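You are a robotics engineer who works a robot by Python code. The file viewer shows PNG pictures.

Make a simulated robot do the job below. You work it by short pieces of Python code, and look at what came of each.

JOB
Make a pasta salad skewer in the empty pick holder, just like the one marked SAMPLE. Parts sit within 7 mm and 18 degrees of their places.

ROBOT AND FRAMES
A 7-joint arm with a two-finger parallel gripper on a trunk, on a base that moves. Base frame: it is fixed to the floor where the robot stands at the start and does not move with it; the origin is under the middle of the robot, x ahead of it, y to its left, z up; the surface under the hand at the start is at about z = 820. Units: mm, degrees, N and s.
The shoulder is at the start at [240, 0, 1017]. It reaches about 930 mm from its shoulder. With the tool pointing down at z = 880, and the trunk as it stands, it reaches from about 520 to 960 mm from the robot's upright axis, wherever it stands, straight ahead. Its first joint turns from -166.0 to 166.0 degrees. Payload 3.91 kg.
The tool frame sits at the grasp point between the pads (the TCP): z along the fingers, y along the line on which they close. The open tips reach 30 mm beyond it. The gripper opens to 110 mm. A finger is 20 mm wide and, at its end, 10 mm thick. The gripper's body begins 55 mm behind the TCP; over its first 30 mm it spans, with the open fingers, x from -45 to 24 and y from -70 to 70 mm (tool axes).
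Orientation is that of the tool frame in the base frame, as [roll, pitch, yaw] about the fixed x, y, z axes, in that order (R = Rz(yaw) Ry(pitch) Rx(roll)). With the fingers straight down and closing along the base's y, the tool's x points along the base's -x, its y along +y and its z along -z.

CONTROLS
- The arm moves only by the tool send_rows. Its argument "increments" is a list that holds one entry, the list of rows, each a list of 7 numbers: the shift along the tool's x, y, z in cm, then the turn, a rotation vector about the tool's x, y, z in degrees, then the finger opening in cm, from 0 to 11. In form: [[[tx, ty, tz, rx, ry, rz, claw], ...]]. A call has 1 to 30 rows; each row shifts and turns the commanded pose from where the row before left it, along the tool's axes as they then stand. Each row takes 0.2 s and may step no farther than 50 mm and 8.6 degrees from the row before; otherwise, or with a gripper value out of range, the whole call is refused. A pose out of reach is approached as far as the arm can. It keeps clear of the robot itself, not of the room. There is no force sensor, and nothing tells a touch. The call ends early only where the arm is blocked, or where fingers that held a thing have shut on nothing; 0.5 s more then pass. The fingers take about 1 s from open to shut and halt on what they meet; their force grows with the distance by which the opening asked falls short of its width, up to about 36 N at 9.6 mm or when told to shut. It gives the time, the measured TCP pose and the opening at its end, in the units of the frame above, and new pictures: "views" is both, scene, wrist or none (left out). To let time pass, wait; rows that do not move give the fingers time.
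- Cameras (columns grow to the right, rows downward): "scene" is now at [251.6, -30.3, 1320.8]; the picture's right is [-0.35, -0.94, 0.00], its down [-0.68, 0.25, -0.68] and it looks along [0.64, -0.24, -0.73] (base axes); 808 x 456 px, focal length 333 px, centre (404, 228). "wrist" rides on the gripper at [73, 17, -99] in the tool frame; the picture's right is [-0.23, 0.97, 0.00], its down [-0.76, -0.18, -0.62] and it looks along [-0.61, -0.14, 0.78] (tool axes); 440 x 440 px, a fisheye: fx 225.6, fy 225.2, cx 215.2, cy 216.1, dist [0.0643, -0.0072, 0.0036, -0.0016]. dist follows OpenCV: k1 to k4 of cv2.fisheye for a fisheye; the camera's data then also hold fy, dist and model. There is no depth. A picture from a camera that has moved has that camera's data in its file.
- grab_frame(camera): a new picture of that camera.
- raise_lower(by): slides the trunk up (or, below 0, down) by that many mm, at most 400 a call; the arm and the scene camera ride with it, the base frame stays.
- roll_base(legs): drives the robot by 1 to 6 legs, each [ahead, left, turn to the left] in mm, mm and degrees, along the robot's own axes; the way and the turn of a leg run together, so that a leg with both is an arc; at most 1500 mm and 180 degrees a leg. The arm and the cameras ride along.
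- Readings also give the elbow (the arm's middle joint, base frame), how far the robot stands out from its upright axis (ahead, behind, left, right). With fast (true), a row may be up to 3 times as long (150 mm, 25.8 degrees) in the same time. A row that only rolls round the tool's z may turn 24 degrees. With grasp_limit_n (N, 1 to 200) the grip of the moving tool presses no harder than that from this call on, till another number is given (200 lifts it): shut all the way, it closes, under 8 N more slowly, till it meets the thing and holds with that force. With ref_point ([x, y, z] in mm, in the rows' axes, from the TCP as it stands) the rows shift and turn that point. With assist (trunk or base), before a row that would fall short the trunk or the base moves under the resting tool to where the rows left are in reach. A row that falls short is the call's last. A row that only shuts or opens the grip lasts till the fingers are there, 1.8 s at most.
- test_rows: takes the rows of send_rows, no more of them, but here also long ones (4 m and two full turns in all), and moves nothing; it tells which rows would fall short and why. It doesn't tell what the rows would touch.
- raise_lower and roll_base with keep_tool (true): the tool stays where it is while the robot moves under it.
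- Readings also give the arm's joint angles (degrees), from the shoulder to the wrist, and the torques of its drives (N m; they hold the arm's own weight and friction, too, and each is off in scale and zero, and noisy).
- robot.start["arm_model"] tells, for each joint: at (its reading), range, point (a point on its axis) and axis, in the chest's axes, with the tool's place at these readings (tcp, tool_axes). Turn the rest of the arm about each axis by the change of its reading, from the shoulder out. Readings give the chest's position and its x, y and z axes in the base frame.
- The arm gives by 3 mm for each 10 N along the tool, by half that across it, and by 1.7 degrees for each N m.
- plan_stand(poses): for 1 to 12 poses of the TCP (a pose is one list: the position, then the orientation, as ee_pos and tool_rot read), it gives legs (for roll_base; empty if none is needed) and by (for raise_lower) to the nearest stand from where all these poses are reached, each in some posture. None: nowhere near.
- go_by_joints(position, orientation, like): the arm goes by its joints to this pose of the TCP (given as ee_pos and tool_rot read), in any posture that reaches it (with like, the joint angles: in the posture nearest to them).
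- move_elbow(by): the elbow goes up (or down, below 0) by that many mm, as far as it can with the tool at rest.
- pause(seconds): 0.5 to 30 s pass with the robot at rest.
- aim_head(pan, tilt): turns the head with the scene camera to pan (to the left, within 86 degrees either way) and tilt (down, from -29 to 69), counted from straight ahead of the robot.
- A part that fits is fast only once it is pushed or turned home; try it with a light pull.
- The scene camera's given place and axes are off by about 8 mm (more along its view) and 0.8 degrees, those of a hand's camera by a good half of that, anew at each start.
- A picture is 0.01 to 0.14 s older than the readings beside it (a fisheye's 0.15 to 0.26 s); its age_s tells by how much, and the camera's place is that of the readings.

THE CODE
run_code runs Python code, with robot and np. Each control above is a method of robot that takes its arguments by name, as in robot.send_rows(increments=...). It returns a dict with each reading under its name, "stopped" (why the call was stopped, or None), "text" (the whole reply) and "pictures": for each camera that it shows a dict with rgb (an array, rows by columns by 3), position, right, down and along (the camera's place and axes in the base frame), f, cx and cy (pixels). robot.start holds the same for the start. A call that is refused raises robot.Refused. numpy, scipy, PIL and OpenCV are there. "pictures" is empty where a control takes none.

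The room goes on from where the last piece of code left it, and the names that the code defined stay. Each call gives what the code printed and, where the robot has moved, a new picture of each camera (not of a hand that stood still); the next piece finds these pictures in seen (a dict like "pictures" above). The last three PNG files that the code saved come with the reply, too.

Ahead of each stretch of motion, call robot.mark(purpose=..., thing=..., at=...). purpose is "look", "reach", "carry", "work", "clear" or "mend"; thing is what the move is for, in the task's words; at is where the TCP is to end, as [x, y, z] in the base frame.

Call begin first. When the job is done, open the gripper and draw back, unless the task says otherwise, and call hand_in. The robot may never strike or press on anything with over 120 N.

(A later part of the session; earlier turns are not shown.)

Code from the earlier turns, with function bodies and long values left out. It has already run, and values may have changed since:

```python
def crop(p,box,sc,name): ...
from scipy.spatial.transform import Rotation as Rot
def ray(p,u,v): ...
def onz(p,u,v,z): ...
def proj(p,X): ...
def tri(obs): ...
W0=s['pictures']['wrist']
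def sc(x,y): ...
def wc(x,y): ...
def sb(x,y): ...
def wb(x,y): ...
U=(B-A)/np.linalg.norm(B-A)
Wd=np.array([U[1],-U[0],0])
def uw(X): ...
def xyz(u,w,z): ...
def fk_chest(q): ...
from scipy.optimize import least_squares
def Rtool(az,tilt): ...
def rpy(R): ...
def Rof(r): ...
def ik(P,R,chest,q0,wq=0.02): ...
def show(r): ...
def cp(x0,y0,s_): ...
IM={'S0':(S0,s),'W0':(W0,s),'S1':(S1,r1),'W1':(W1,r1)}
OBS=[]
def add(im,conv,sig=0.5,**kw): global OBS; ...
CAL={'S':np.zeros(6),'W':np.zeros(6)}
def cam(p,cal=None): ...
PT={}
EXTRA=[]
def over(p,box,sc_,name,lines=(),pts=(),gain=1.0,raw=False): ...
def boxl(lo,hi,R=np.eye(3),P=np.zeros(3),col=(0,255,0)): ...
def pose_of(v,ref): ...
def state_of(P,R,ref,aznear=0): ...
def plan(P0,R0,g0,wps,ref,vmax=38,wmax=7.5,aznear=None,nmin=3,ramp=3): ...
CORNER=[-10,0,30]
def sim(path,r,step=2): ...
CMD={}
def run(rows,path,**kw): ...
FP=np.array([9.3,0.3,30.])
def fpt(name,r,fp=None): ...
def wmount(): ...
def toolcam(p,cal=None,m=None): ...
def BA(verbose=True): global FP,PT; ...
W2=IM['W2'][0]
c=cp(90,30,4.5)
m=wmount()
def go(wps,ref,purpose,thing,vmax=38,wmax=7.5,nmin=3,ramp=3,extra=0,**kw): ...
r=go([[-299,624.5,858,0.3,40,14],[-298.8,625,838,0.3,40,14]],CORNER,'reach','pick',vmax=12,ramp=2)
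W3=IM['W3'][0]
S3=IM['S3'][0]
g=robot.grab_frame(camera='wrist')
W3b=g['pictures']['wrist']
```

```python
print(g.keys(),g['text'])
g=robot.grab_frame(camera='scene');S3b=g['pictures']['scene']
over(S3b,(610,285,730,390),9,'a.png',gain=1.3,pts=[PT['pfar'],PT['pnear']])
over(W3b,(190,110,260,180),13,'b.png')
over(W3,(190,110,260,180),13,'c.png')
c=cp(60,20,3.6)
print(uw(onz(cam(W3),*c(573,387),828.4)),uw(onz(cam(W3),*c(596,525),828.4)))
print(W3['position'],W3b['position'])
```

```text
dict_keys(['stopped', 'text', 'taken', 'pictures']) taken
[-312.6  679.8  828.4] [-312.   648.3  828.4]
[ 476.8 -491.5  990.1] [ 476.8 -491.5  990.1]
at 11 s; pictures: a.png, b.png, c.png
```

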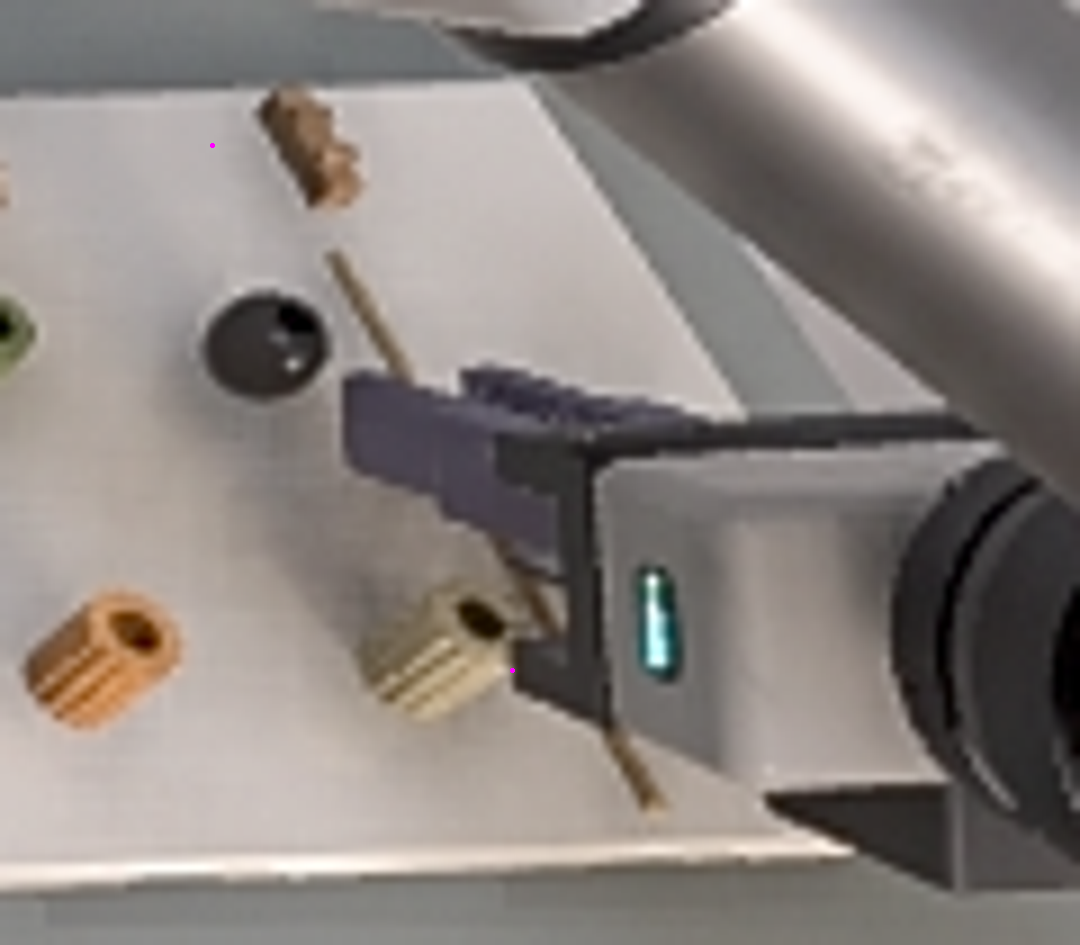

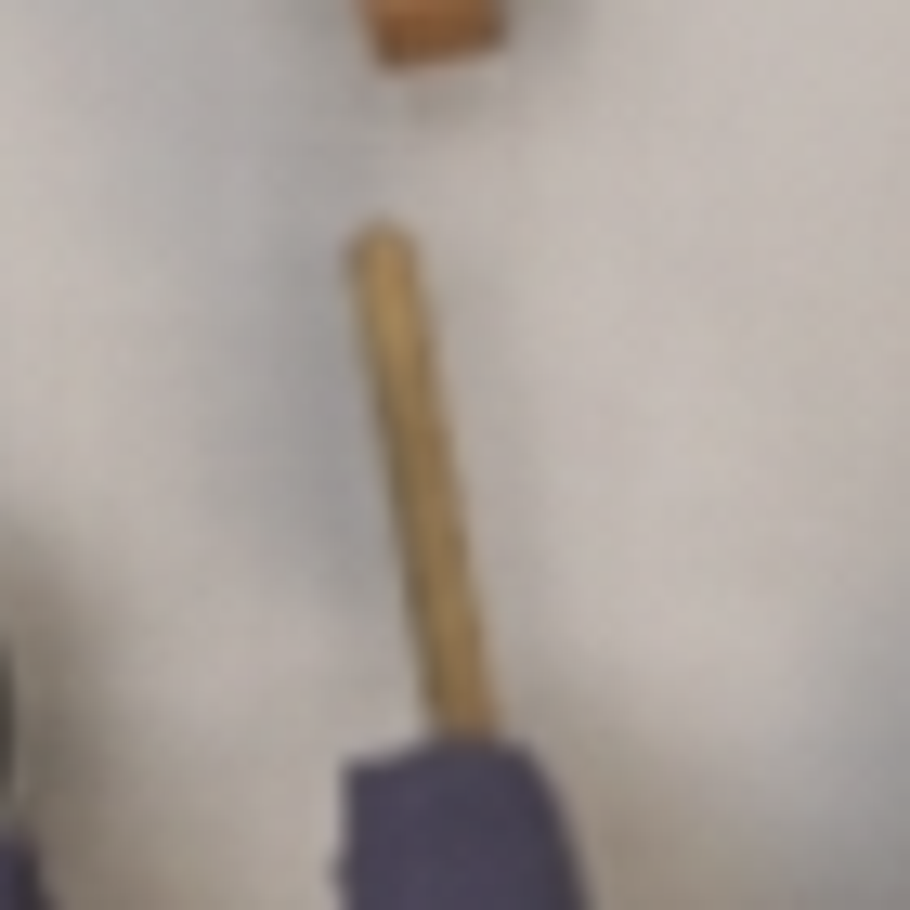

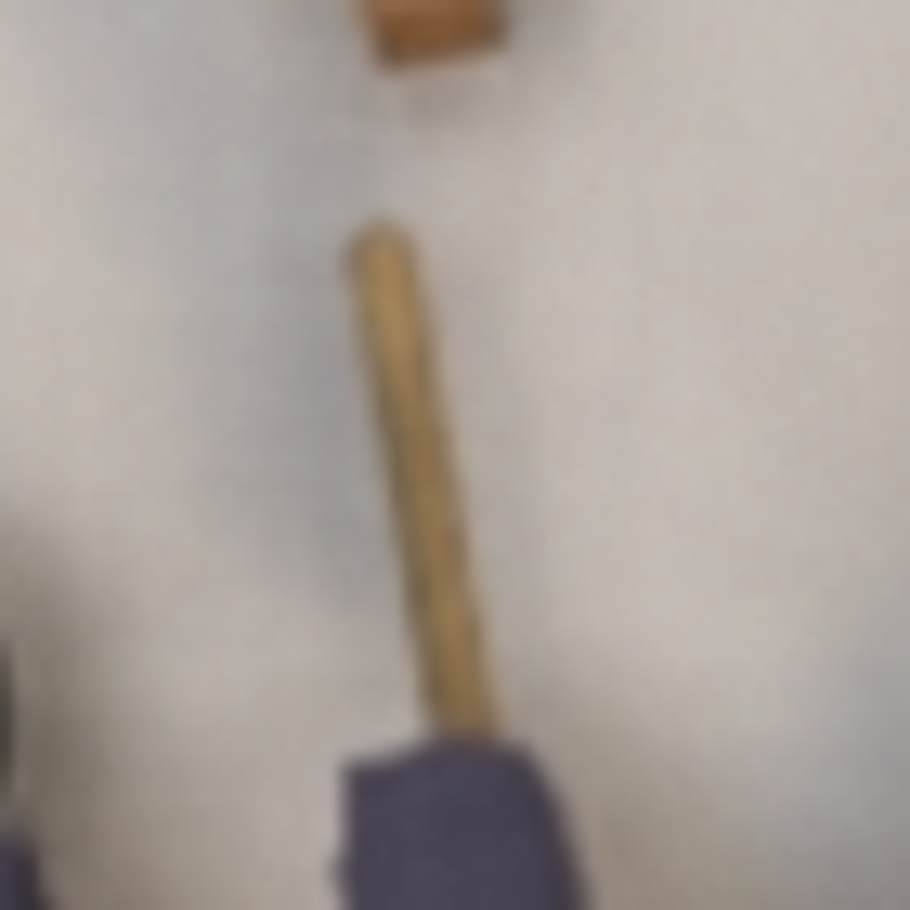

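```python
from scipy.sparse import lil_matrix
PN={}
def camI(i,cal=None,pn=None):
    q=cam(IM[i][0],cal);n=PN.get(i) if pn is None else pn
    if n is not None:
        q['position']=q['position']+n[:3];D=Rot.from_rotvec(np.radians(n[3:])).as_matrix()
        for a in('right','down','along'):q[a]=D@q[a]
    return q
SIGP=[.3,.06]
def BA(verbose=True):
    global PT,FP,PN
    names=sorted({o[1] for o in OBS if not o[1].startswith('F_')})
    names=[n for n in names if sum(o[1]==n for o in OBS)>1 or n in PT]
    ims=sorted({o[0] for o in OBS});m=wmount();nb=18+6*len(ims)
    x0=np.r_[CAL['S'],CAL['W'],np.zeros(3),FP,np.concatenate([PN.get(i,np.zeros(6)) for i in ims]),np.concatenate([PT[n] if n in PT else tri([(cam(IM[o[0]][0]),*o[2]) for o in OBS if o[1]==n])[0] for n in names])]
    use=[o for o in OBS if o[1] in names or o[1].startswith('F_')]
    RR={i:Rof(IM[i][1]) for i in ims};cache={};pc={}
    def f(x):
        cal={'S':x[:6],'W':x[6:12]};b=x[12:15];fp=x[15:18];P=dict(zip(names,x[nb:].reshape(-1,3)));pn=x[18:nb].reshape(-1,6)
        C={};keys={}
        for j,i in enumerate(ims):
            key=(i,cal[i[0]].tobytes(),pn[j].tobytes());keys[i]=key
            if key not in cache: cache[key]=camI(i,cal,pn[j])
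            C[i]=cache[key]
        res=[];TC=toolcam(W0,cal,m)
        Rb=Rot.from_euler('z',b[2],degrees=True).as_matrix()
        for im,k,px,sg in use:
            c=C[im];r=IM[im][1]
            if k[:2] in('F_','T_'):
                X=P[k] if k[0]=='T' else np.array([fp[0]*(1 if k[3]=='p' else -1),(1 if k[2]=='p' else -1)*(r['opening']/2+fp[1]),fp[2]])
                if im[0]=='W': c=TC
                else: X=np.array(r['ee_pos'])+RR[im]@X
            else:
                X=P[k]
                if im in('S0','W0'): X=Rb@X+[b[0],b[1],0]
            key=(keys[im],k,X.tobytes())
            if key not in pc: pc[key]=(proj(c,X)-px)/sg
            res.append(pc[key])
        ex=[np.atleast_1d(e(P)) for e in EXTRA]
        return np.concatenate(res+[x[:3]/[5,5,8],x[3:6]/.5,x[6:9]/3,x[9:12]/.3,b/[1,1,.1],(fp-[9.5,0.2,29.8])/[1,.6,.5],(pn/np.repeat(SIGP,3)).ravel()]+ex)
    o=least_squares(f,x0,loss='soft_l1',f_scale=1.5,x_scale='jac',ftol=1e-5,max_nfev=25);x=o.x
    sd=np.sqrt(np.diag(np.linalg.pinv(o.jac.T@o.jac)))
    CAL['S'],CAL['W'],FP=x[:6],x[6:12],x[15:18];PT=dict(zip(names,x[nb:].reshape(-1,3)));PN=dict(zip(ims,x[18:nb].reshape(-1,6)))
    with np.printoptions(precision=2):
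        print('S',x[:6],sd[:6]);print('W',x[6:12],sd[6:12]);print('base',x[12:15],'fp',FP,'cost',round(o.cost,1),len(use))
        for i,u in enumerate(use):
            e=o.fun[2*i:2*i+2]
            if np.linalg.norm(e)>2.2: print('  res',u[0],u[1],e*u[3])
        if verbose:
            for i,n in enumerate(names):
                if verbose is True or n in verbose: print(n,PT[n] if n[:2]=='T_' else uw(PT[n]),sd[nb+3*i:nb+3+3*i])
add('W3',cp(60,20,3.6),cuc=(865,776),orange=(141,881),green=(108,577),tomh=(101,388),tom=(132,402),tBR=(839,185),tBL=(58,388),olh=(402,508),F_mp=(474,555),F_pp=(563,535),F_mm=(501,636))
add('W2',cp(160,145,10),olh=(252,145))
add('S3',cp(610,285,9),olh=(295,319),p2far=(331,254),p2near=(655,809),orange=(136,631),cream=(481,620),F_pp=(460,371))
add('W3',cp(190,110,13),p2far=(376,228))
PT['p2near']=onz(cam(S3),*cp(610,285,9)(655,809),828.4)
EXTRA.append(lambda P:np.array([P[k][2]-2-P['tFL'][2] for k in('p2far','p2near')])/.5)
BA(['p2far','p2near','tFL','cuc','orange','tom','tomh','cream','hole','stop','pfar','pnear'])
with np.printoptions(precision=2):print(PN)
import itertools
def boxpts(lo,hi,st=6):
    g=np.array(list(itertools.product(*[np.linspace(a,b,max(2,int((b-a)/st)+1)) for a,b in zip(lo,hi)])))
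    return g[((g==lo)|(g==hi)).any(1)]
def cylpts(r,z0,z1): return np.array([[r*np.cos(a),r*np.sin(a),z] for a in np.linspace(0,6.28,30) for z in np.linspace(z0,z1,10)])
TC=toolcam(W0);Rc=np.column_stack([TC['right'],TC['down'],TC['along']])
HAND={'body':boxpts((-25,-56,-102),(25,56,-55)),'lump':boxpts((-45,-45,-95),(-24,45,-55)),'cam':wmount()[0]+boxpts((-18,-18,-32),(18,18,2))@Rc.T,'wrist':np.vstack([cylpts(42,-160,-100),cylpts(58,-255,-160)])}
def clear(P,R,g,pick=False):
    H=dict(HAND);H['fing']=np.vstack([boxpts((-10,g/2,-55),(10,g/2+15,30)),boxpts((-10,-g/2-15,-55),(10,-g/2,30))]);out={}
    for k,p in H.items():
        X=P+p@R.T;Q=np.c_[X@U,X@Wd,X[:,2]]
        a=np.array([700,820.]);b=np.array([856,1080.]);t=np.clip((Q[:,1:]-a)@(b-a)/((b-a)@(b-a)),0,1)
        card=np.hypot(np.linalg.norm(Q[:,1:]-a-t[:,None]*(b-a),axis=1),np.maximum(0,np.maximum(Q[:,0]-451,22-Q[:,0]))).min()
        rr=np.hypot(Q[:,0]-587,Q[:,1]-703)
        samp=min(np.hypot(np.maximum(0,rr-r0),np.maximum(0,Q[:,2]-z0)).min() for r0,z0 in((2,941),(13,913),(21,862),(38,848)))
        out[k]=(int(card),int(samp),int(min(930-Q[:,1].max(),750-Q[:,0].max())))
        if pick: out[k]+=(int(np.hypot(np.hypot(Q[:,0]-524,Q[:,1]-824),np.maximum(0,Q[:,2]-941)).min()),)
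    return out
for zg in(895,905):
  for az in(175,180,185,190):
    print(zg,az,clear(*pose_of([524,824,zg,az,-50],CORNER),4))
```

```text
S [ 1.07  4.33 -3.57 -0.49  0.18  0.2 ] [1.08 1.38 1.42 0.15 0.11 0.11]
W [ 5.51  0.68 -5.13 -0.24  0.05 -0.09] [0.36 0.55 0.8  0.15 0.12 0.11]
base [ 0.4   0.01 -0.03] fp [ 9.38  0.74 29.87] cost 22.8 93
cream [-277.33  588.47  855.52] [0.51 0.52 0.88]
cuc [-353.9   588.89  842.71] [0.52 0.55 1.33]
hole [524.09 823.95 846.59] [4.55 2.37 4.58]
orange [-209.75  589.65  855.54] [0.51 0.52 0.87]
p2far [-311.9   679.24  829.23] [0.66 0.56 1.13]
p2near [-311.23  560.78  829.2 ] [0.89 1.48 1.17]
pfar [-299.28  706.55  829.29] [0.75 0.65 1.13]
pnear [-298.54  587.84  829.23] [0.59 0.59 1.11]
stop [587.42 702.51 939.12] [2.94 2.99 3.15]
tFL [-171.55  554.73  827.2 ] [0.69 0.81 1.06]
tom [-208.92  701.28  839.74] [0.68 0.5  1.07]
tomh [-208.79  700.57  851.3 ] [0.71 0.51 1.05]
{'S0': array([-0.02, -0.01,  0.04, -0.01, -0.  , -0.  ]), 'S1': array([-0.01,  0.02, -0.01,  0.01,  0.  , -0.  ]), 'S2': array([ 0.01,  0.01, -0.05,  0.01,  0.01,  0.01]), 'S3': array([ 0.01, -0.02,  0.02, -0.01, -0.  , -0.  ]), 'W0': array([ 0.04,  0.05,  0.04, -0.  , -0.01,  0.02]), 'W1': array([ 0.02, -0.04, -0.01, -0.01, -0.  , -0.01]), 'W2': array([ 0.13, -0.36, -0.01, -0.04, -0.01, -0.05]), 'W3': array([-0.12,  0.35,  0.02,  0.03,  0.  ,  0.05])}
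895 175 {'body': (28, 9, 156), 'lump': (34, 58, 144), 'cam': (107, 12, 168), 'wrist': (75, 20, 148), 'fing': (60, 51, 104)}
895 180 {'body': (21, 9, 161), 'lump': (29, 58, 148), 'cam': (97, 23, 183), 'wrist': (68, 28, 168), 'fing': (56, 54, 105)}
895 185 {'body': (15, 15, 156), 'lump': (25, 58, 144), 'cam': (86, 34, 199), 'wrist': (62, 37, 181), 'fing': (50, 58, 104)}
895 190 {'body': (9, 23, 150), 'lump': (20, 59, 140), 'cam': (77, 46, 214), 'wrist': (55, 46, 182), 'fing': (44, 63, 103)}
905 175 {'body': (31, 17, 156), 'lump': (37, 66, 144), 'cam': (110, 12, 168), 'wrist': (79, 26, 148), 'fing': (60, 56, 104)}
905 180 {'body': (25, 15, 161), 'lump': (32, 65, 148), 'cam': (100, 23, 183), 'wrist': (73, 34, 168), 'fing': (56, 58, 105)}
905 185 {'body': (19, 18, 156), 'lump': (27, 65, 144), 'cam': (90, 34, 199), 'wrist': (66, 42, 181), 'fing': (50, 62, 104)}
905 190 {'body': (12, 25, 150), 'lump': (22, 66, 140), 'cam': (81, 46, 214), 'wrist': (60, 51, 182), 'fing': (45, 67, 103)}
at 11 s; pictures: none, as the robot has not moved
```

```python
r=go([[-309,615,838,0.3,40,14],[-311.4,597,835,0.3,40,14],[-311.4,592,825.8,0.3,40,14]],CORNER,'reach','pick',vmax=9,ramp=2)
over(IM['W4'][0],(60,20,360,320),3.6,'a.png',pts=[PT[k] for k in PT])
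over(IM['S4'][0],(610,285,730,390),9,'b.png',gain=1.3,pts=[fpt(k,r) for k in('F_mp','F_mm','F_pp','F_pm')])
```

```text
{'stopped': None, 'time': 13.0, 'ee_pos': [453.4, -478.4, 856.9], 'tool_rot': [180.0, -40.5, -17.8], 'opening': 15.0, 'joint angles': [54.9, 96.7, 113.1, 94.6, 114.9, 94.3, -134.7], 'joint torques': [0.47, 15.45, -6.05, 0.6, -0.34, -0.56, 0.08], 'robot x, y, heading': [166.7, 83.9, -0.3], 'chest position': [308.6, 85.9, 1124.6], 'head pan, tilt': [-20.3, 46.8]}
uw tcp [-311.   581.2  856.9] elbow [ -31.8  631.5 1149.8]
image 4 meas-cmd [0.5  0.78 1.69] [-0.5   0.    0.29] cam in tool [ 74.03  17.31 -98.66]
ref now [-310.84  593.03  827.59    0.59   40.5 ]
at 13 s; pictures: scene, wrist, a.png, b.png
```

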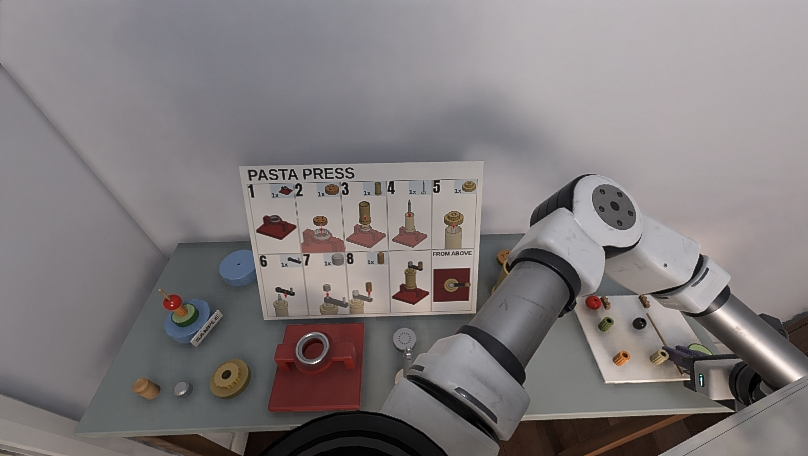

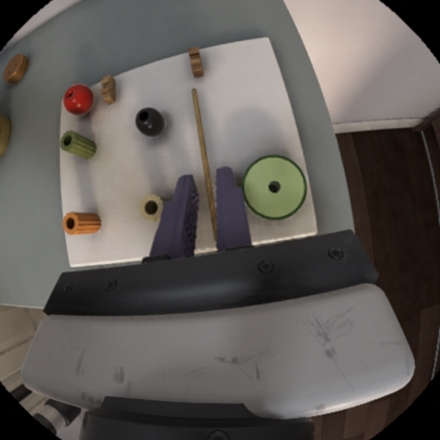

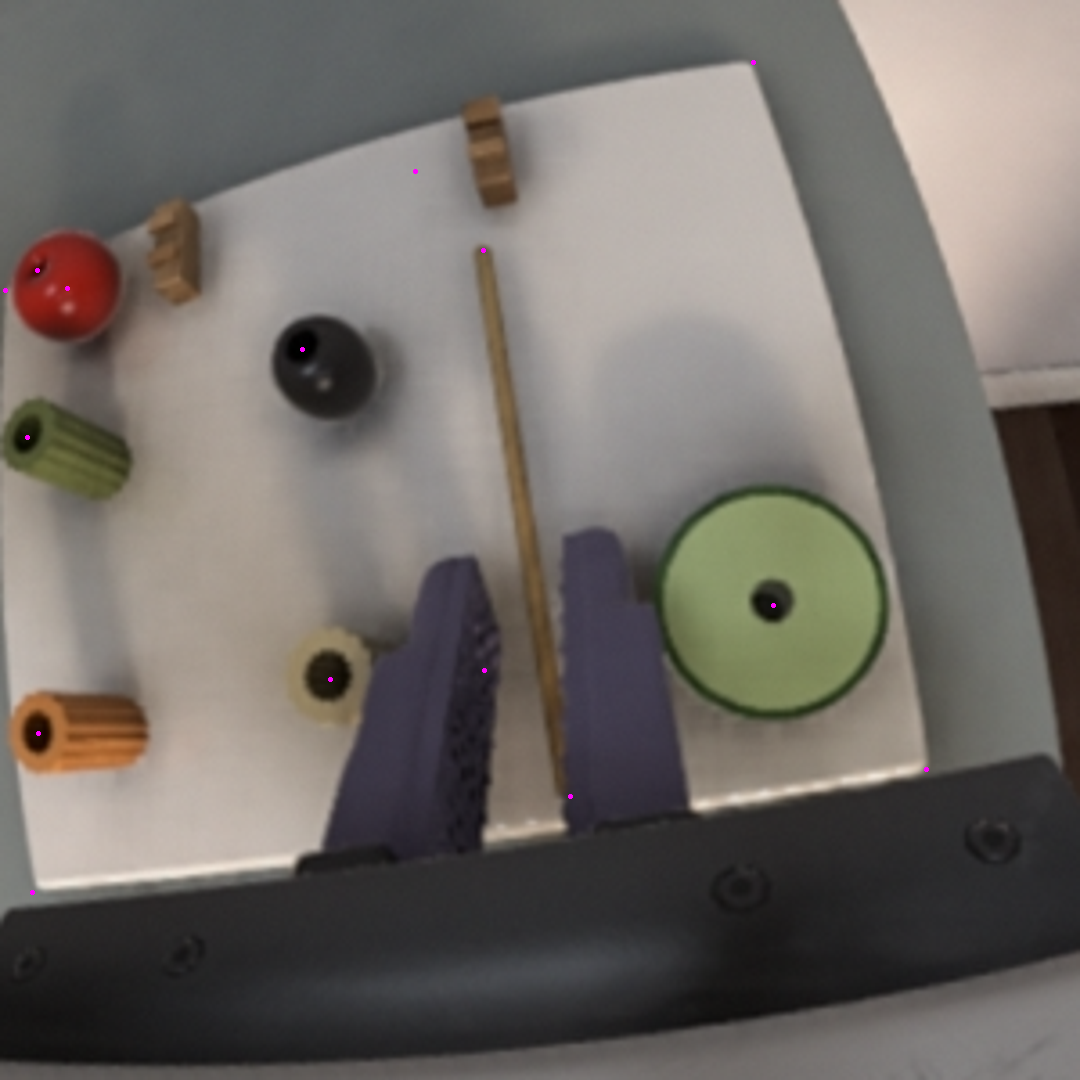

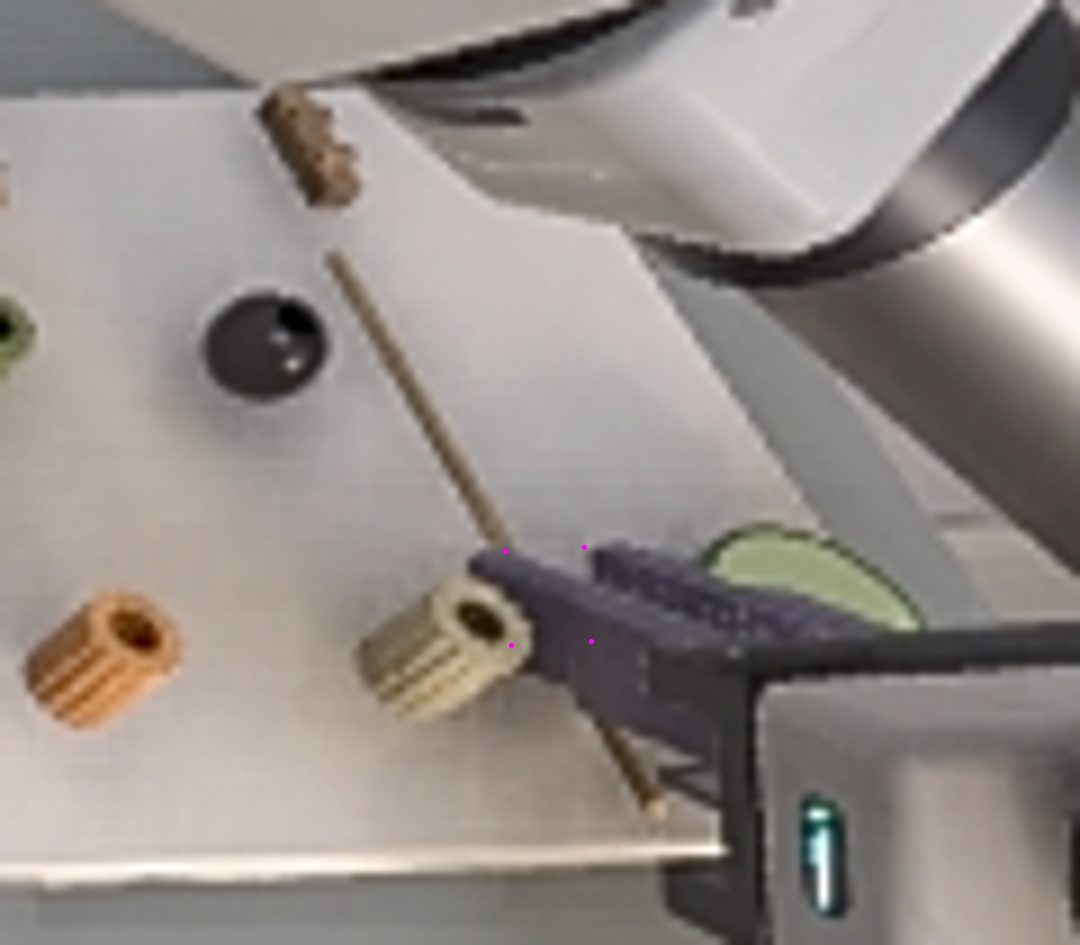

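```python
add('W4',cp(60,20,3.6),cuc=(772,601),orange=(37,733),green=(27,435),tomh=(36,268),tom=(67,286),tBR=(751,61),olh=(300,347),cream=(328,675),p2far=(482,246),tFL=(35,889),tFR=(927,768))
def grip(g,purpose,thing,n=1,**kw):
    robot.mark(purpose=purpose,thing=thing,at=[round(float(a),1) for a in CMD['P']])
    return run([[0,0,0,0,0,0,g/10]]*n,[(CMD['P'],CMD['R'],g)],**kw)
r=grip(0,'reach','pick',grasp_limit_n=22)
over(IM['W5'][0],(60,20,360,320),3.6,'a.png',pts=[PT[k] for k in PT])
over(IM['S5'][0],(610,285,730,390),9,'b.png',gain=1.3)
```

```text
{'stopped': None, 'time': 14.3, 'ee_pos': [452.9, -478.3, 857.0], 'tool_rot': [179.9, -40.2, -17.9], 'opening': 2.1, 'joint angles': [54.8, 96.7, 112.9, 94.6, 114.7, 94.2, -134.6], 'joint torques': [0.09, 15.73, -5.45, -0.69, -0.04, -0.2, 0.05], 'robot x, y, heading': [166.6, 83.9, -0.3], 'chest position': [308.5, 85.9, 1124.4], 'head pan, tilt': [-20.3, 46.8]}
uw tcp [-311.   580.6  857. ] elbow [ -31.8  631.5 1149.8]
image 5 meas-cmd [0.43 0.27 1.79] [-0.2  -0.08  0.12] cam in tool [ 73.44  18.42 -97.77]
at 14 s; pictures: scene, wrist, a.png, b.png
```

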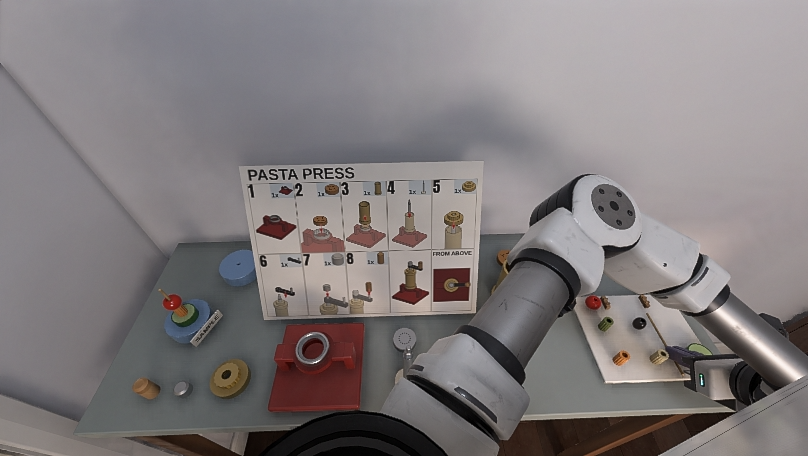

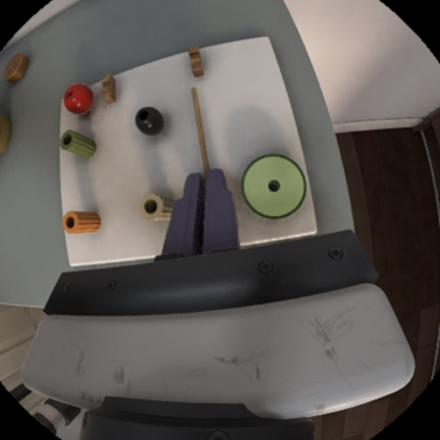

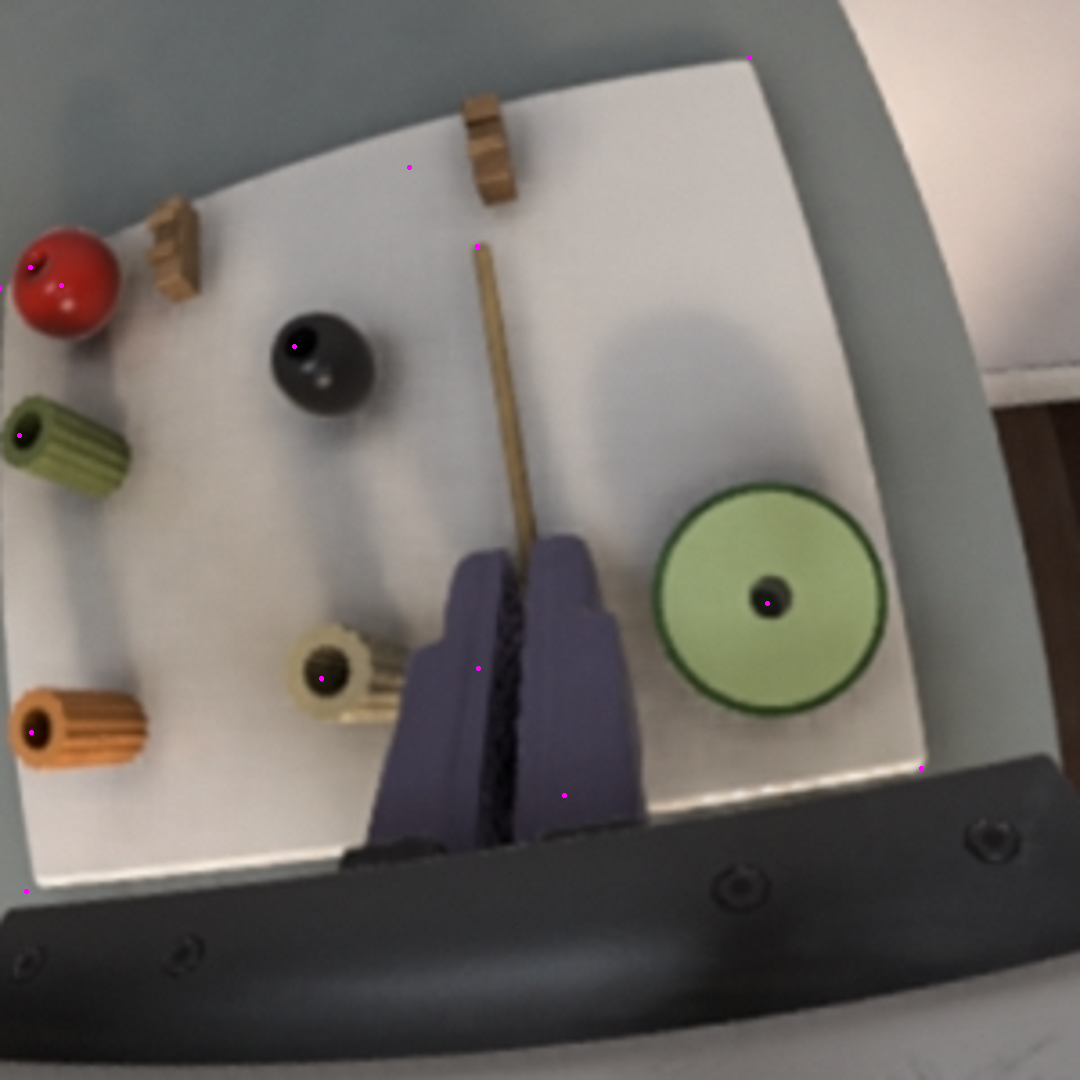

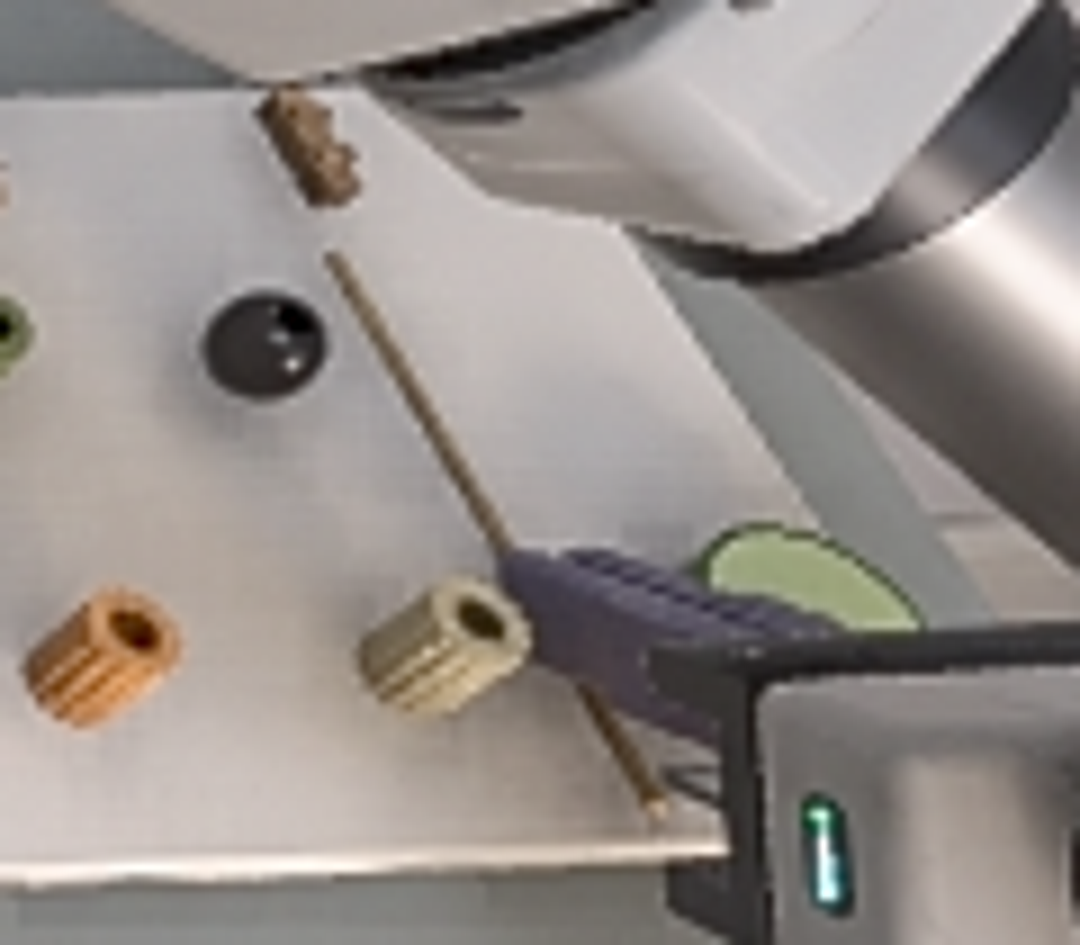

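```python
add('W5',cp(60,20,3.6),cuc=(771,597),orange=(36,730),green=(26,432),tomh=(35,265),tom=(66,283),tBR=(750,58),olh=(299,343),cream=(326,671),p2far=(481,243),tFL=(35,886),tFR=(926,764))
r=go([[-311.4,592,850,0.3,40,0],[-295,598,900,0.3,40,0]],CORNER,'carry','pick',vmax=20,ramp=2)
over(IM['W6'][0],(160,70,240,190),8,'a.png')
over(IM['W5'][0],(160,70,240,190),8,'b.png')
over(IM['S6'][0],(620,285,780,400),7,'c.png',gain=1.3)
```

```text
{'stopped': None, 'time': 15.9, 'ee_pos': [464.1, -464.9, 928.2], 'tool_rot': [-180.0, -40.2, -17.7], 'opening': 2.1, 'joint angles': [50.2, 103.2, 107.2, 100.5, 109.8, 97.9, -132.4], 'joint torques': [1.32, 18.04, -7.48, -1.12, 0.49, 0.45, 0.13], 'robot x, y, heading': [166.6, 83.9, -0.3], 'chest position': [308.8, 85.5, 1124.4], 'head pan, tilt': [-20.3, 46.8]}
uw tcp [-294.8  587.   928.2] elbow [  -7.5  640.1 1196.7]
image 6 meas-cmd [ 0.28  0.67 -1.21] [-0.2   0.    0.39] cam in tool [ 73.38  16.73 -98.24]
ref now [-294.64  598.77  898.83    0.69   40.2 ]
at 16 s; pictures: scene, wrist, a.png, b.png, c.png
```

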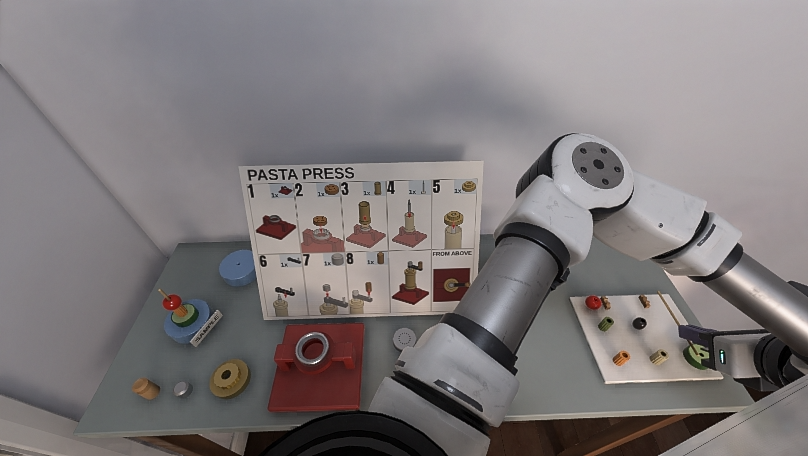

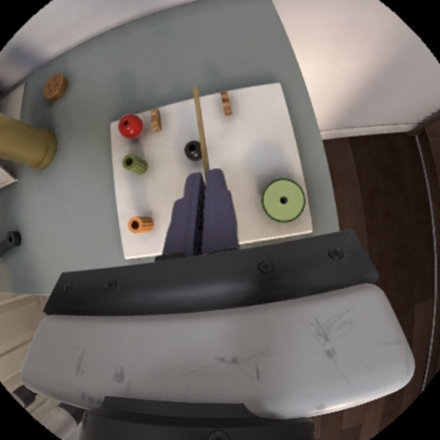

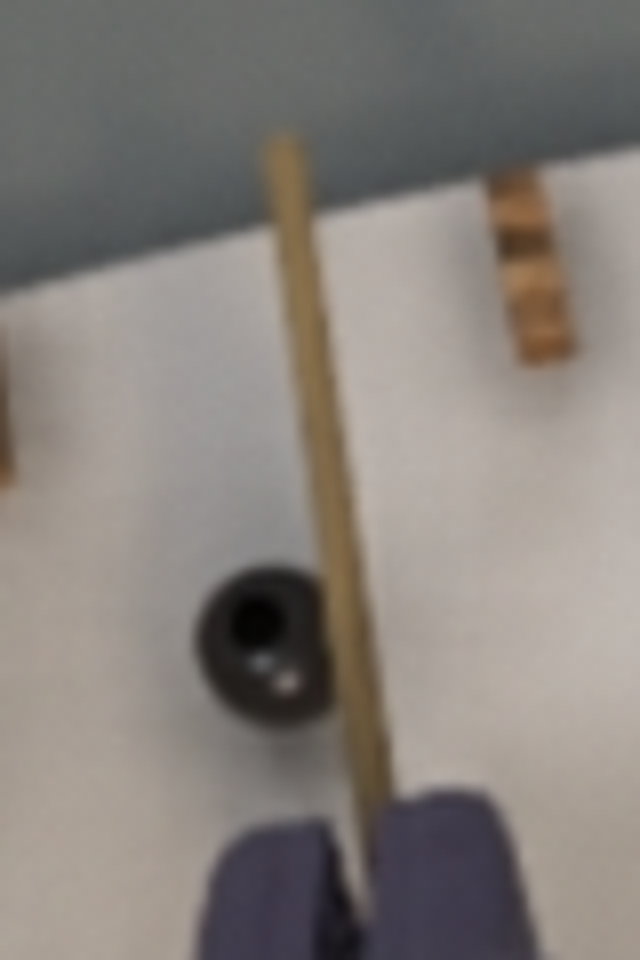

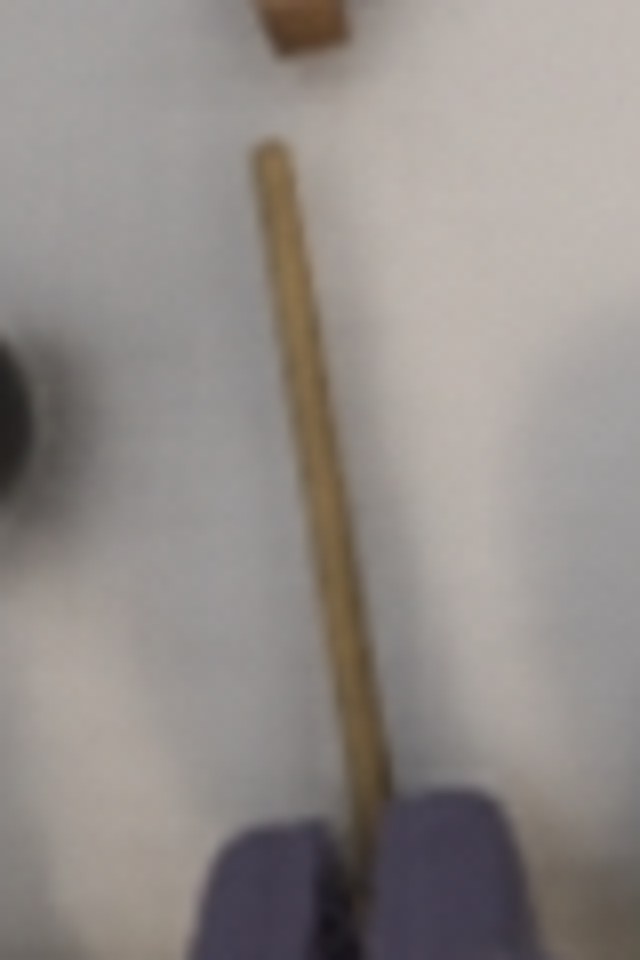

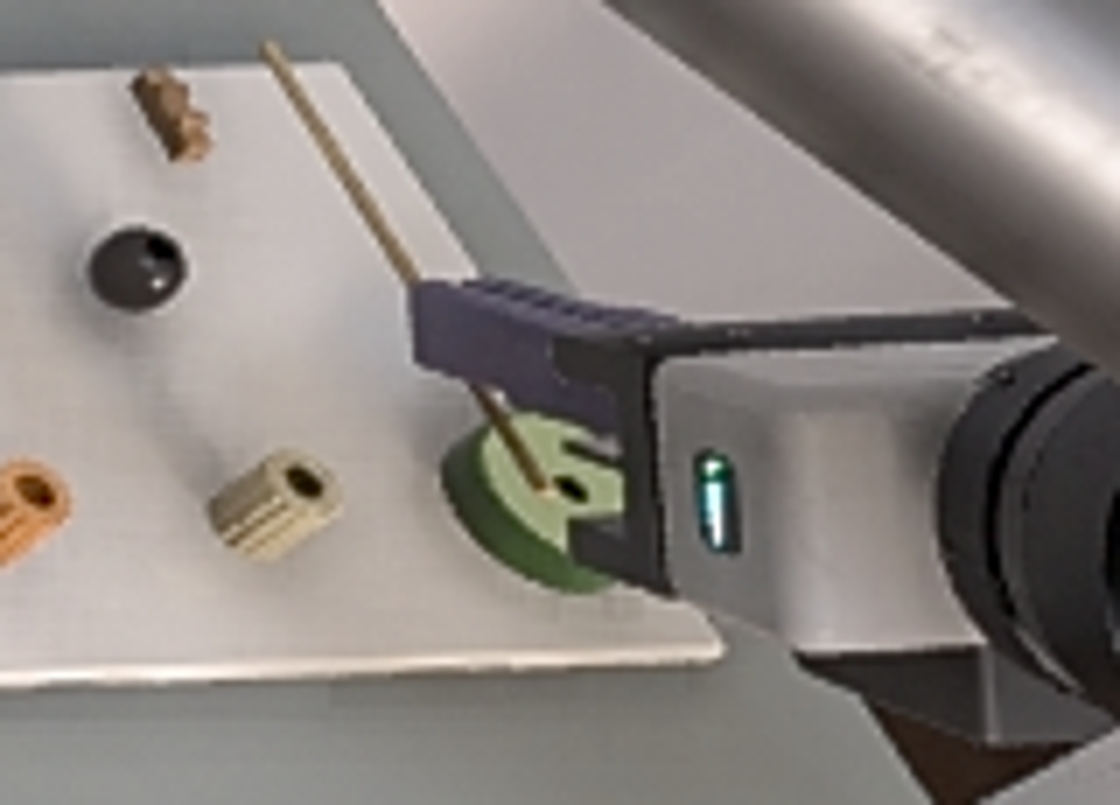

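```python
SIGP=[.4,.1]
add('W6',cp(160,70,8),T_tip=(281,130),olh=(257,621))
add('S6',cp(620,285,7),T_tip=(265,43),T_top=(549,494),cuc=(571,490),cream=(306,483),orange=(36,492),olh=(160,248))
G=np.array([-8.7,0,28.5]);dd=np.array([.766,0,.643])
PT['T_tip']=G+87*dd;PT['T_top']=G-32*dd
def e_pick(P):
    d=P['T_tip']-P['T_top'];L=np.linalg.norm(d)
    return np.r_[(L-119.3)/.6,np.cross(G-P['T_top'],d/L)/.4,(np.linalg.norm(P['T_tip']-G)-86.6)/.7]
EXTRA.append(e_pick);EXTRA.append(lambda P:(P['tFL'][2]-827.6)/.5)
BA(['T_tip','T_top','tFL','cuc','orange','tom','tomh','hole','stop','p2far','p2near'])
r6=r
def sols(P,R,ch,j3s=range(-120,121,20)):
    out=[]
    for j3 in j3s:
        for j5,j6 in((60,50),(-100,-50),(-60,50),(100,-50)):
          for j7 in(-120,120):
            def f(x):
                q=np.r_[x[:2],j3,x[2:]];p,Rq,_=fk_chest(q);return np.r_[p+ch-P,300*Rot.from_matrix(Rq@R.T).as_rotvec()]
            o=least_squares(f,[-30-j3*.5,100,100,j5,j6,j7],max_nfev=30);q=np.r_[o.x[:2],j3,o.x[2:]];q=(q+180)%360-180
            if o.cost<.1 and q[1]<126 and q[1]>0 and q[3]>0 and not any(np.abs(q-a).max()<1 for a in out): out.append(q)
            if sum(abs(a[2]-j3)<.1 for a in out)>=1: break
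          if sum(abs(a[2]-j3)<.1 for a in out)>=1: break
    return out
for dz in(0,-110):
  ch=np.array(r['chest position'])+[0,0,dz]
  for zg in(908,970):
    print(dz,zg)
    for q in sols(*pose_of([524,824,zg,182,-50],CORNER),ch,range(30,131,15)): print('  ',q,uw(fk_chest(q)[2][3]+ch))
```

```text
S [ 1.31  4.1  -3.21 -0.49  0.18  0.22] [1.13 1.34 1.39 0.15 0.11 0.11]
W [ 5.46  1.05 -5.14 -0.22  0.01 -0.05] [0.37 0.48 0.59 0.14 0.12 0.11]
base [ 0.36  0.1  -0.02] fp [ 9.39  0.8  29.71] cost 30.6 123
  res W0 F_mm [-0.1  1.1]
T_tip [57.97  2.79 84.25] [0.46 0.4  0.9 ]
T_top [-33.31  -0.87   7.68] [0.65 0.52 0.57]
cuc [-353.64  589.02  843.04] [0.41 0.42 0.9 ]
hole [523.53 824.13 846.94] [4.96 2.54 4.77]
orange [-209.56  589.57  855.79] [0.41 0.42 0.52]
p2far [-311.73  679.51  829.4 ] [0.55 0.4  0.65]
p2near [-311.15  560.99  829.25] [0.85 1.4  0.68]
stop [586.99 702.95 939.28] [3.24 3.13 3.17]
tFL [-172.32  555.1   827.25] [0.49 0.63 0.47]
tom [-208.92  701.33  840.03] [0.61 0.45 0.71]
tomh [-208.8   700.61  851.65] [0.64 0.46 0.71]
0 908
   [ -55.7   22.4   30.   120.2  139.7   92.9 -159.9] [364.6 423.3 803.3]
   [ -68.1   26.4   45.   120.2  136.    88.6 -164.7] [390.6 397.  813. ]
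   [ -79.3   33.7   60.   120.2  131.2   81.9 -171.1] [426.7 362.6 834.7]
   [-87.9  47.2  75.  120.2 125.   70.4 179.7] [479.2 318.  886.5]
   [-91.3  69.6  90.  120.2 118.6  51.1 166.1] [539.6 280.5 998.7]
   [-87.9  95.7 105.  120.2 118.8  27.7 146.3] [ 564.4  293.1 1150.9]
   [-79.3 115.7 120.  120.2 151.5  11.1  99. ] [ 543.1  346.8 1264.9]
0 970
   [ -55.5   31.2   30.   121.4  135.4   97.8 -167.7] [409.6 437.1 832.4]
   [ -67.7   36.5   45.   121.4  130.1   91.5 -173.6] [441.9 401.8 849.7]
   [-78.7  45.9  60.  121.4 123.8  82.  179.3] [482.8 357.9 886.7]
   [-87.   62.4  75.  121.4 116.3  66.6 170.1] [530.7 307.8 965.6]
   [-90.4  86.9  90.  121.4 108.9  43.7 158.6] [ 561.8  278.8 1104.7]
   [-87.1 111.9 105.  121.4 107.6  19.5 143.5] [ 544.4  303.9 1250.4]
-110 908
   [ -55.5   38.8   30.   121.2  131.2  100.7 -173.6] [444.6 446.9 752.8]
   [-67.8  45.1  45.  121.2 124.6  92.5 180. ] [480.3 404.  777.8]
   [-78.8  56.2  60.  121.2 117.1  80.5 172.8] [520.6 352.4 829. ]
   [-87.2  74.8  75.  121.1 108.3  61.9 164.6] [556.2 299.5 929. ]
   [-90.6 100.4  90.  121.1  98.7  36.8 156.7] [ 556.4  279.1 1079.6]
   [-87.3 124.1 105.  121.1  88.2  12.9 153.3] [ 511.2  312.  1208.8]
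-110 970
   [-55.9  49.1  30.  119.2 125.  103.  179.3] [486.5 456.9 801.6]
   [-68.4  56.8  45.  119.2 116.7  92.2 172.8] [523.  403.3 837.9]
   [-79.8  70.   60.  119.2 107.4  76.7 166.5] [555.4 342.2 908.1]
   [-88.6  91.1  75.  119.2  96.   54.4 161.5] [ 564.2  288.7 1030.3]
   [-92.1 117.4  90.  119.2  78.7  27.9 163.4] [ 521.9  282.1 1179.9]
at 16 s; pictures: none, as the robot has not moved
```

```python
print('plunger top',uw(tri([(camI('S0'),313,231),(camI('S1'),407,350)])[0]))
wps=[[-150,630,1010,325,22,0],[170,660,1075,255,-10,0],[440,715,1040,198,-40,0],[505,770,1010,184,-48,0]]
rows,path=plan(CMD['P'],CMD['R'],0,wps,CORNER,vmax=44,wmax=8.2,ramp=2)
print(len(rows),np.linalg.norm(np.array(rows)[:,:3],axis=1).max(),np.linalg.norm(np.array(rows)[:,3:6],axis=1).max());print(robot.test_rows(increments=[rows])['text'])
sim(path,r)
for P,R,g_ in path[8::2]: print(uw(P+R@PT['T_tip']),clear(P,R,4))
```

```text
plunger top [168.5 568.4 966.1]
26 4.172794985727216 8.062307175587799
would fall short: row 21 (row 21: joint 4 at its end (1 is at the shoulder); short by 12.0 mm and 3.0 degrees; another posture of the arm reaches the last pose; with assist the robot looks for a place from which the rows are in reach)
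0 [  47.2  104.6  105.3  103.9  109.2   96.4 -129.7] 0.0 el [  11.4  652.  1206. ] wr [-278.5  462.6 1101.3] tcp [-283.9  590.2  941. ]
2 [  30.   108.8   94.7  117.3  104.3   89.5 -113.7] 0.0 el [ 107.1  688.6 1238. ] wr [-197.4  505.9 1168.9] tcp [-227.1  608.5  993.8]
4 [ 13.6 108.   83.3 124.6  95.7  85.4 -91.6] 0.0 el [ 203.4  703.8 1239.6] wr [-124.5  552.2 1220.6] tcp [-167.2  624.4 1033.5]
6 [  1.2 104.   74.7 127.7  85.5  86.6 -67.8] 0.0 el [ 280.1  702.5 1220.7] wr [ -63.2  593.2 1252.7] tcp [-106.2  635.9 1056.9]
8 [ -7.9 100.2  68.2 128.5  75.8  92.8 -45.5] 0.0 el [ 336.5  691.2 1200.8] wr [ -10.8  624.7 1277.3] tcp [ -43.3  643.6 1075.7]
10 [-14.9  97.4  63.5 128.8  68.7 101.7 -25.4] 0.0 el [ 378.3  675.2 1186.3] wr [  34.6  644.8 1294.9] tcp [  20.7  648.6 1090.4]
12 [-21.1  95.2  60.  130.1  65.3 111.4  -6.9] 0.0 el [ 413.6  655.8 1174.6] wr [  76.1  652.4 1304.8] tcp [  85.4  652.3 1100. ]
14 [-31.1  97.8  59.6 133.1  65.2 115.   15.1] 0.0 el [ 459.4  614.4 1191.2] wr [ 117.7  647.7 1305.1] tcp [ 150.4  655.8 1102.9]
16 [-43.5  99.9  59.6 138.1  71.  115.   39.7] 0.0 el [ 505.9  553.4 1204. ] wr [ 164.7  631.9 1294.9] tcp [ 216.5  659.7 1098.5]
18 [-56.5  95.   58.4 143.9  83.5 115.   66.2] 0.0 el [ 547.   482.9 1174.3] wr [ 223.1  607.7 1276.2] tcp [ 284.8  664.4 1089.1]
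20 [-72.4  87.   59.7 147.   98.4 107.1  97.7] 3.1 el [ 570.9  386.3 1123.6] wr [ 297.3  585.2 1251.8] tcp [ 355.   672.3 1075.5]
22 [-87.9  76.3  64.7 145.1 109.4  91.5 130.3] 0.0 el [ 558.2  292.4 1053.8] wr [ 384.1  564.6 1216.3] tcp [ 426.5  687.8 1058. ]
24 [-92.9  67.4  70.6 133.7 111.8  75.6 158.9] 0.0 el [536.2 269.8 997. ] wr [ 475.5  581.7 1170.1] tcp [ 491.7  730.  1029.5]
25 [-92.6  66.2  71.4 130.7 111.4  72.9 163.8] 0.0 el [533.9 272.8 989.2] wr [ 492.3  589.1 1159.8] tcp [ 503.   741.1 1022.6]
[-107.3  677.5 1003.6] {'body': (169, 598, 230), 'lump': (187, 587, 264), 'cam': (239, 708, 248), 'wrist': (208, 617, 243), 'fing': (161, 614, 264)}
[ -41.5  662.9 1010.5] {'body': (161, 559, 221), 'lump': (179, 544, 245), 'cam': (228, 669, 260), 'wrist': (200, 574, 226), 'fing': (151, 559, 261)}
[  31.2  650.1 1013.2] {'body': (164, 522, 221), 'lump': (175, 505, 232), 'cam': (229, 623, 272), 'wrist': (201, 532, 219), 'fing': (154, 503, 260)}
[ 109.   642.7 1010.3] {'body': (163, 472, 216), 'lump': (170, 456, 222), 'cam': (241, 567, 289), 'wrist': (203, 491, 222), 'fing': (151, 440, 254)}
[ 190.2  642.4 1001.2] {'body': (163, 408, 217), 'lump': (166, 398, 217), 'cam': (252, 503, 309), 'wrist': (206, 444, 234), 'fing': (144, 372, 246)}
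[273.  649.8 988.5] {'body': (164, 344, 224), 'lump': (165, 340, 219), 'cam': (258, 427, 330), 'wrist': (210, 390, 253), 'fing': (133, 302, 238)}
[354.6 666.5 973.4] {'body': (165, 278, 233), 'lump': (163, 281, 225), 'cam': (255, 341, 346), 'wrist': (212, 326, 264), 'fing': (119, 233, 228)}
[432.  695.1 956.1] {'body': (160, 207, 238), 'lump': (157, 217, 227), 'cam': (237, 248, 326), 'wrist': (206, 254, 268), 'fing': (97, 164, 211)}
[496.8 751.1 929.5] {'body': (125, 121, 205), 'lump': (121, 152, 204), 'cam': (186, 145, 232), 'wrist': (170, 168, 213), 'fing': (56, 104, 169)}
at 16 s; pictures: scene, wrist
```

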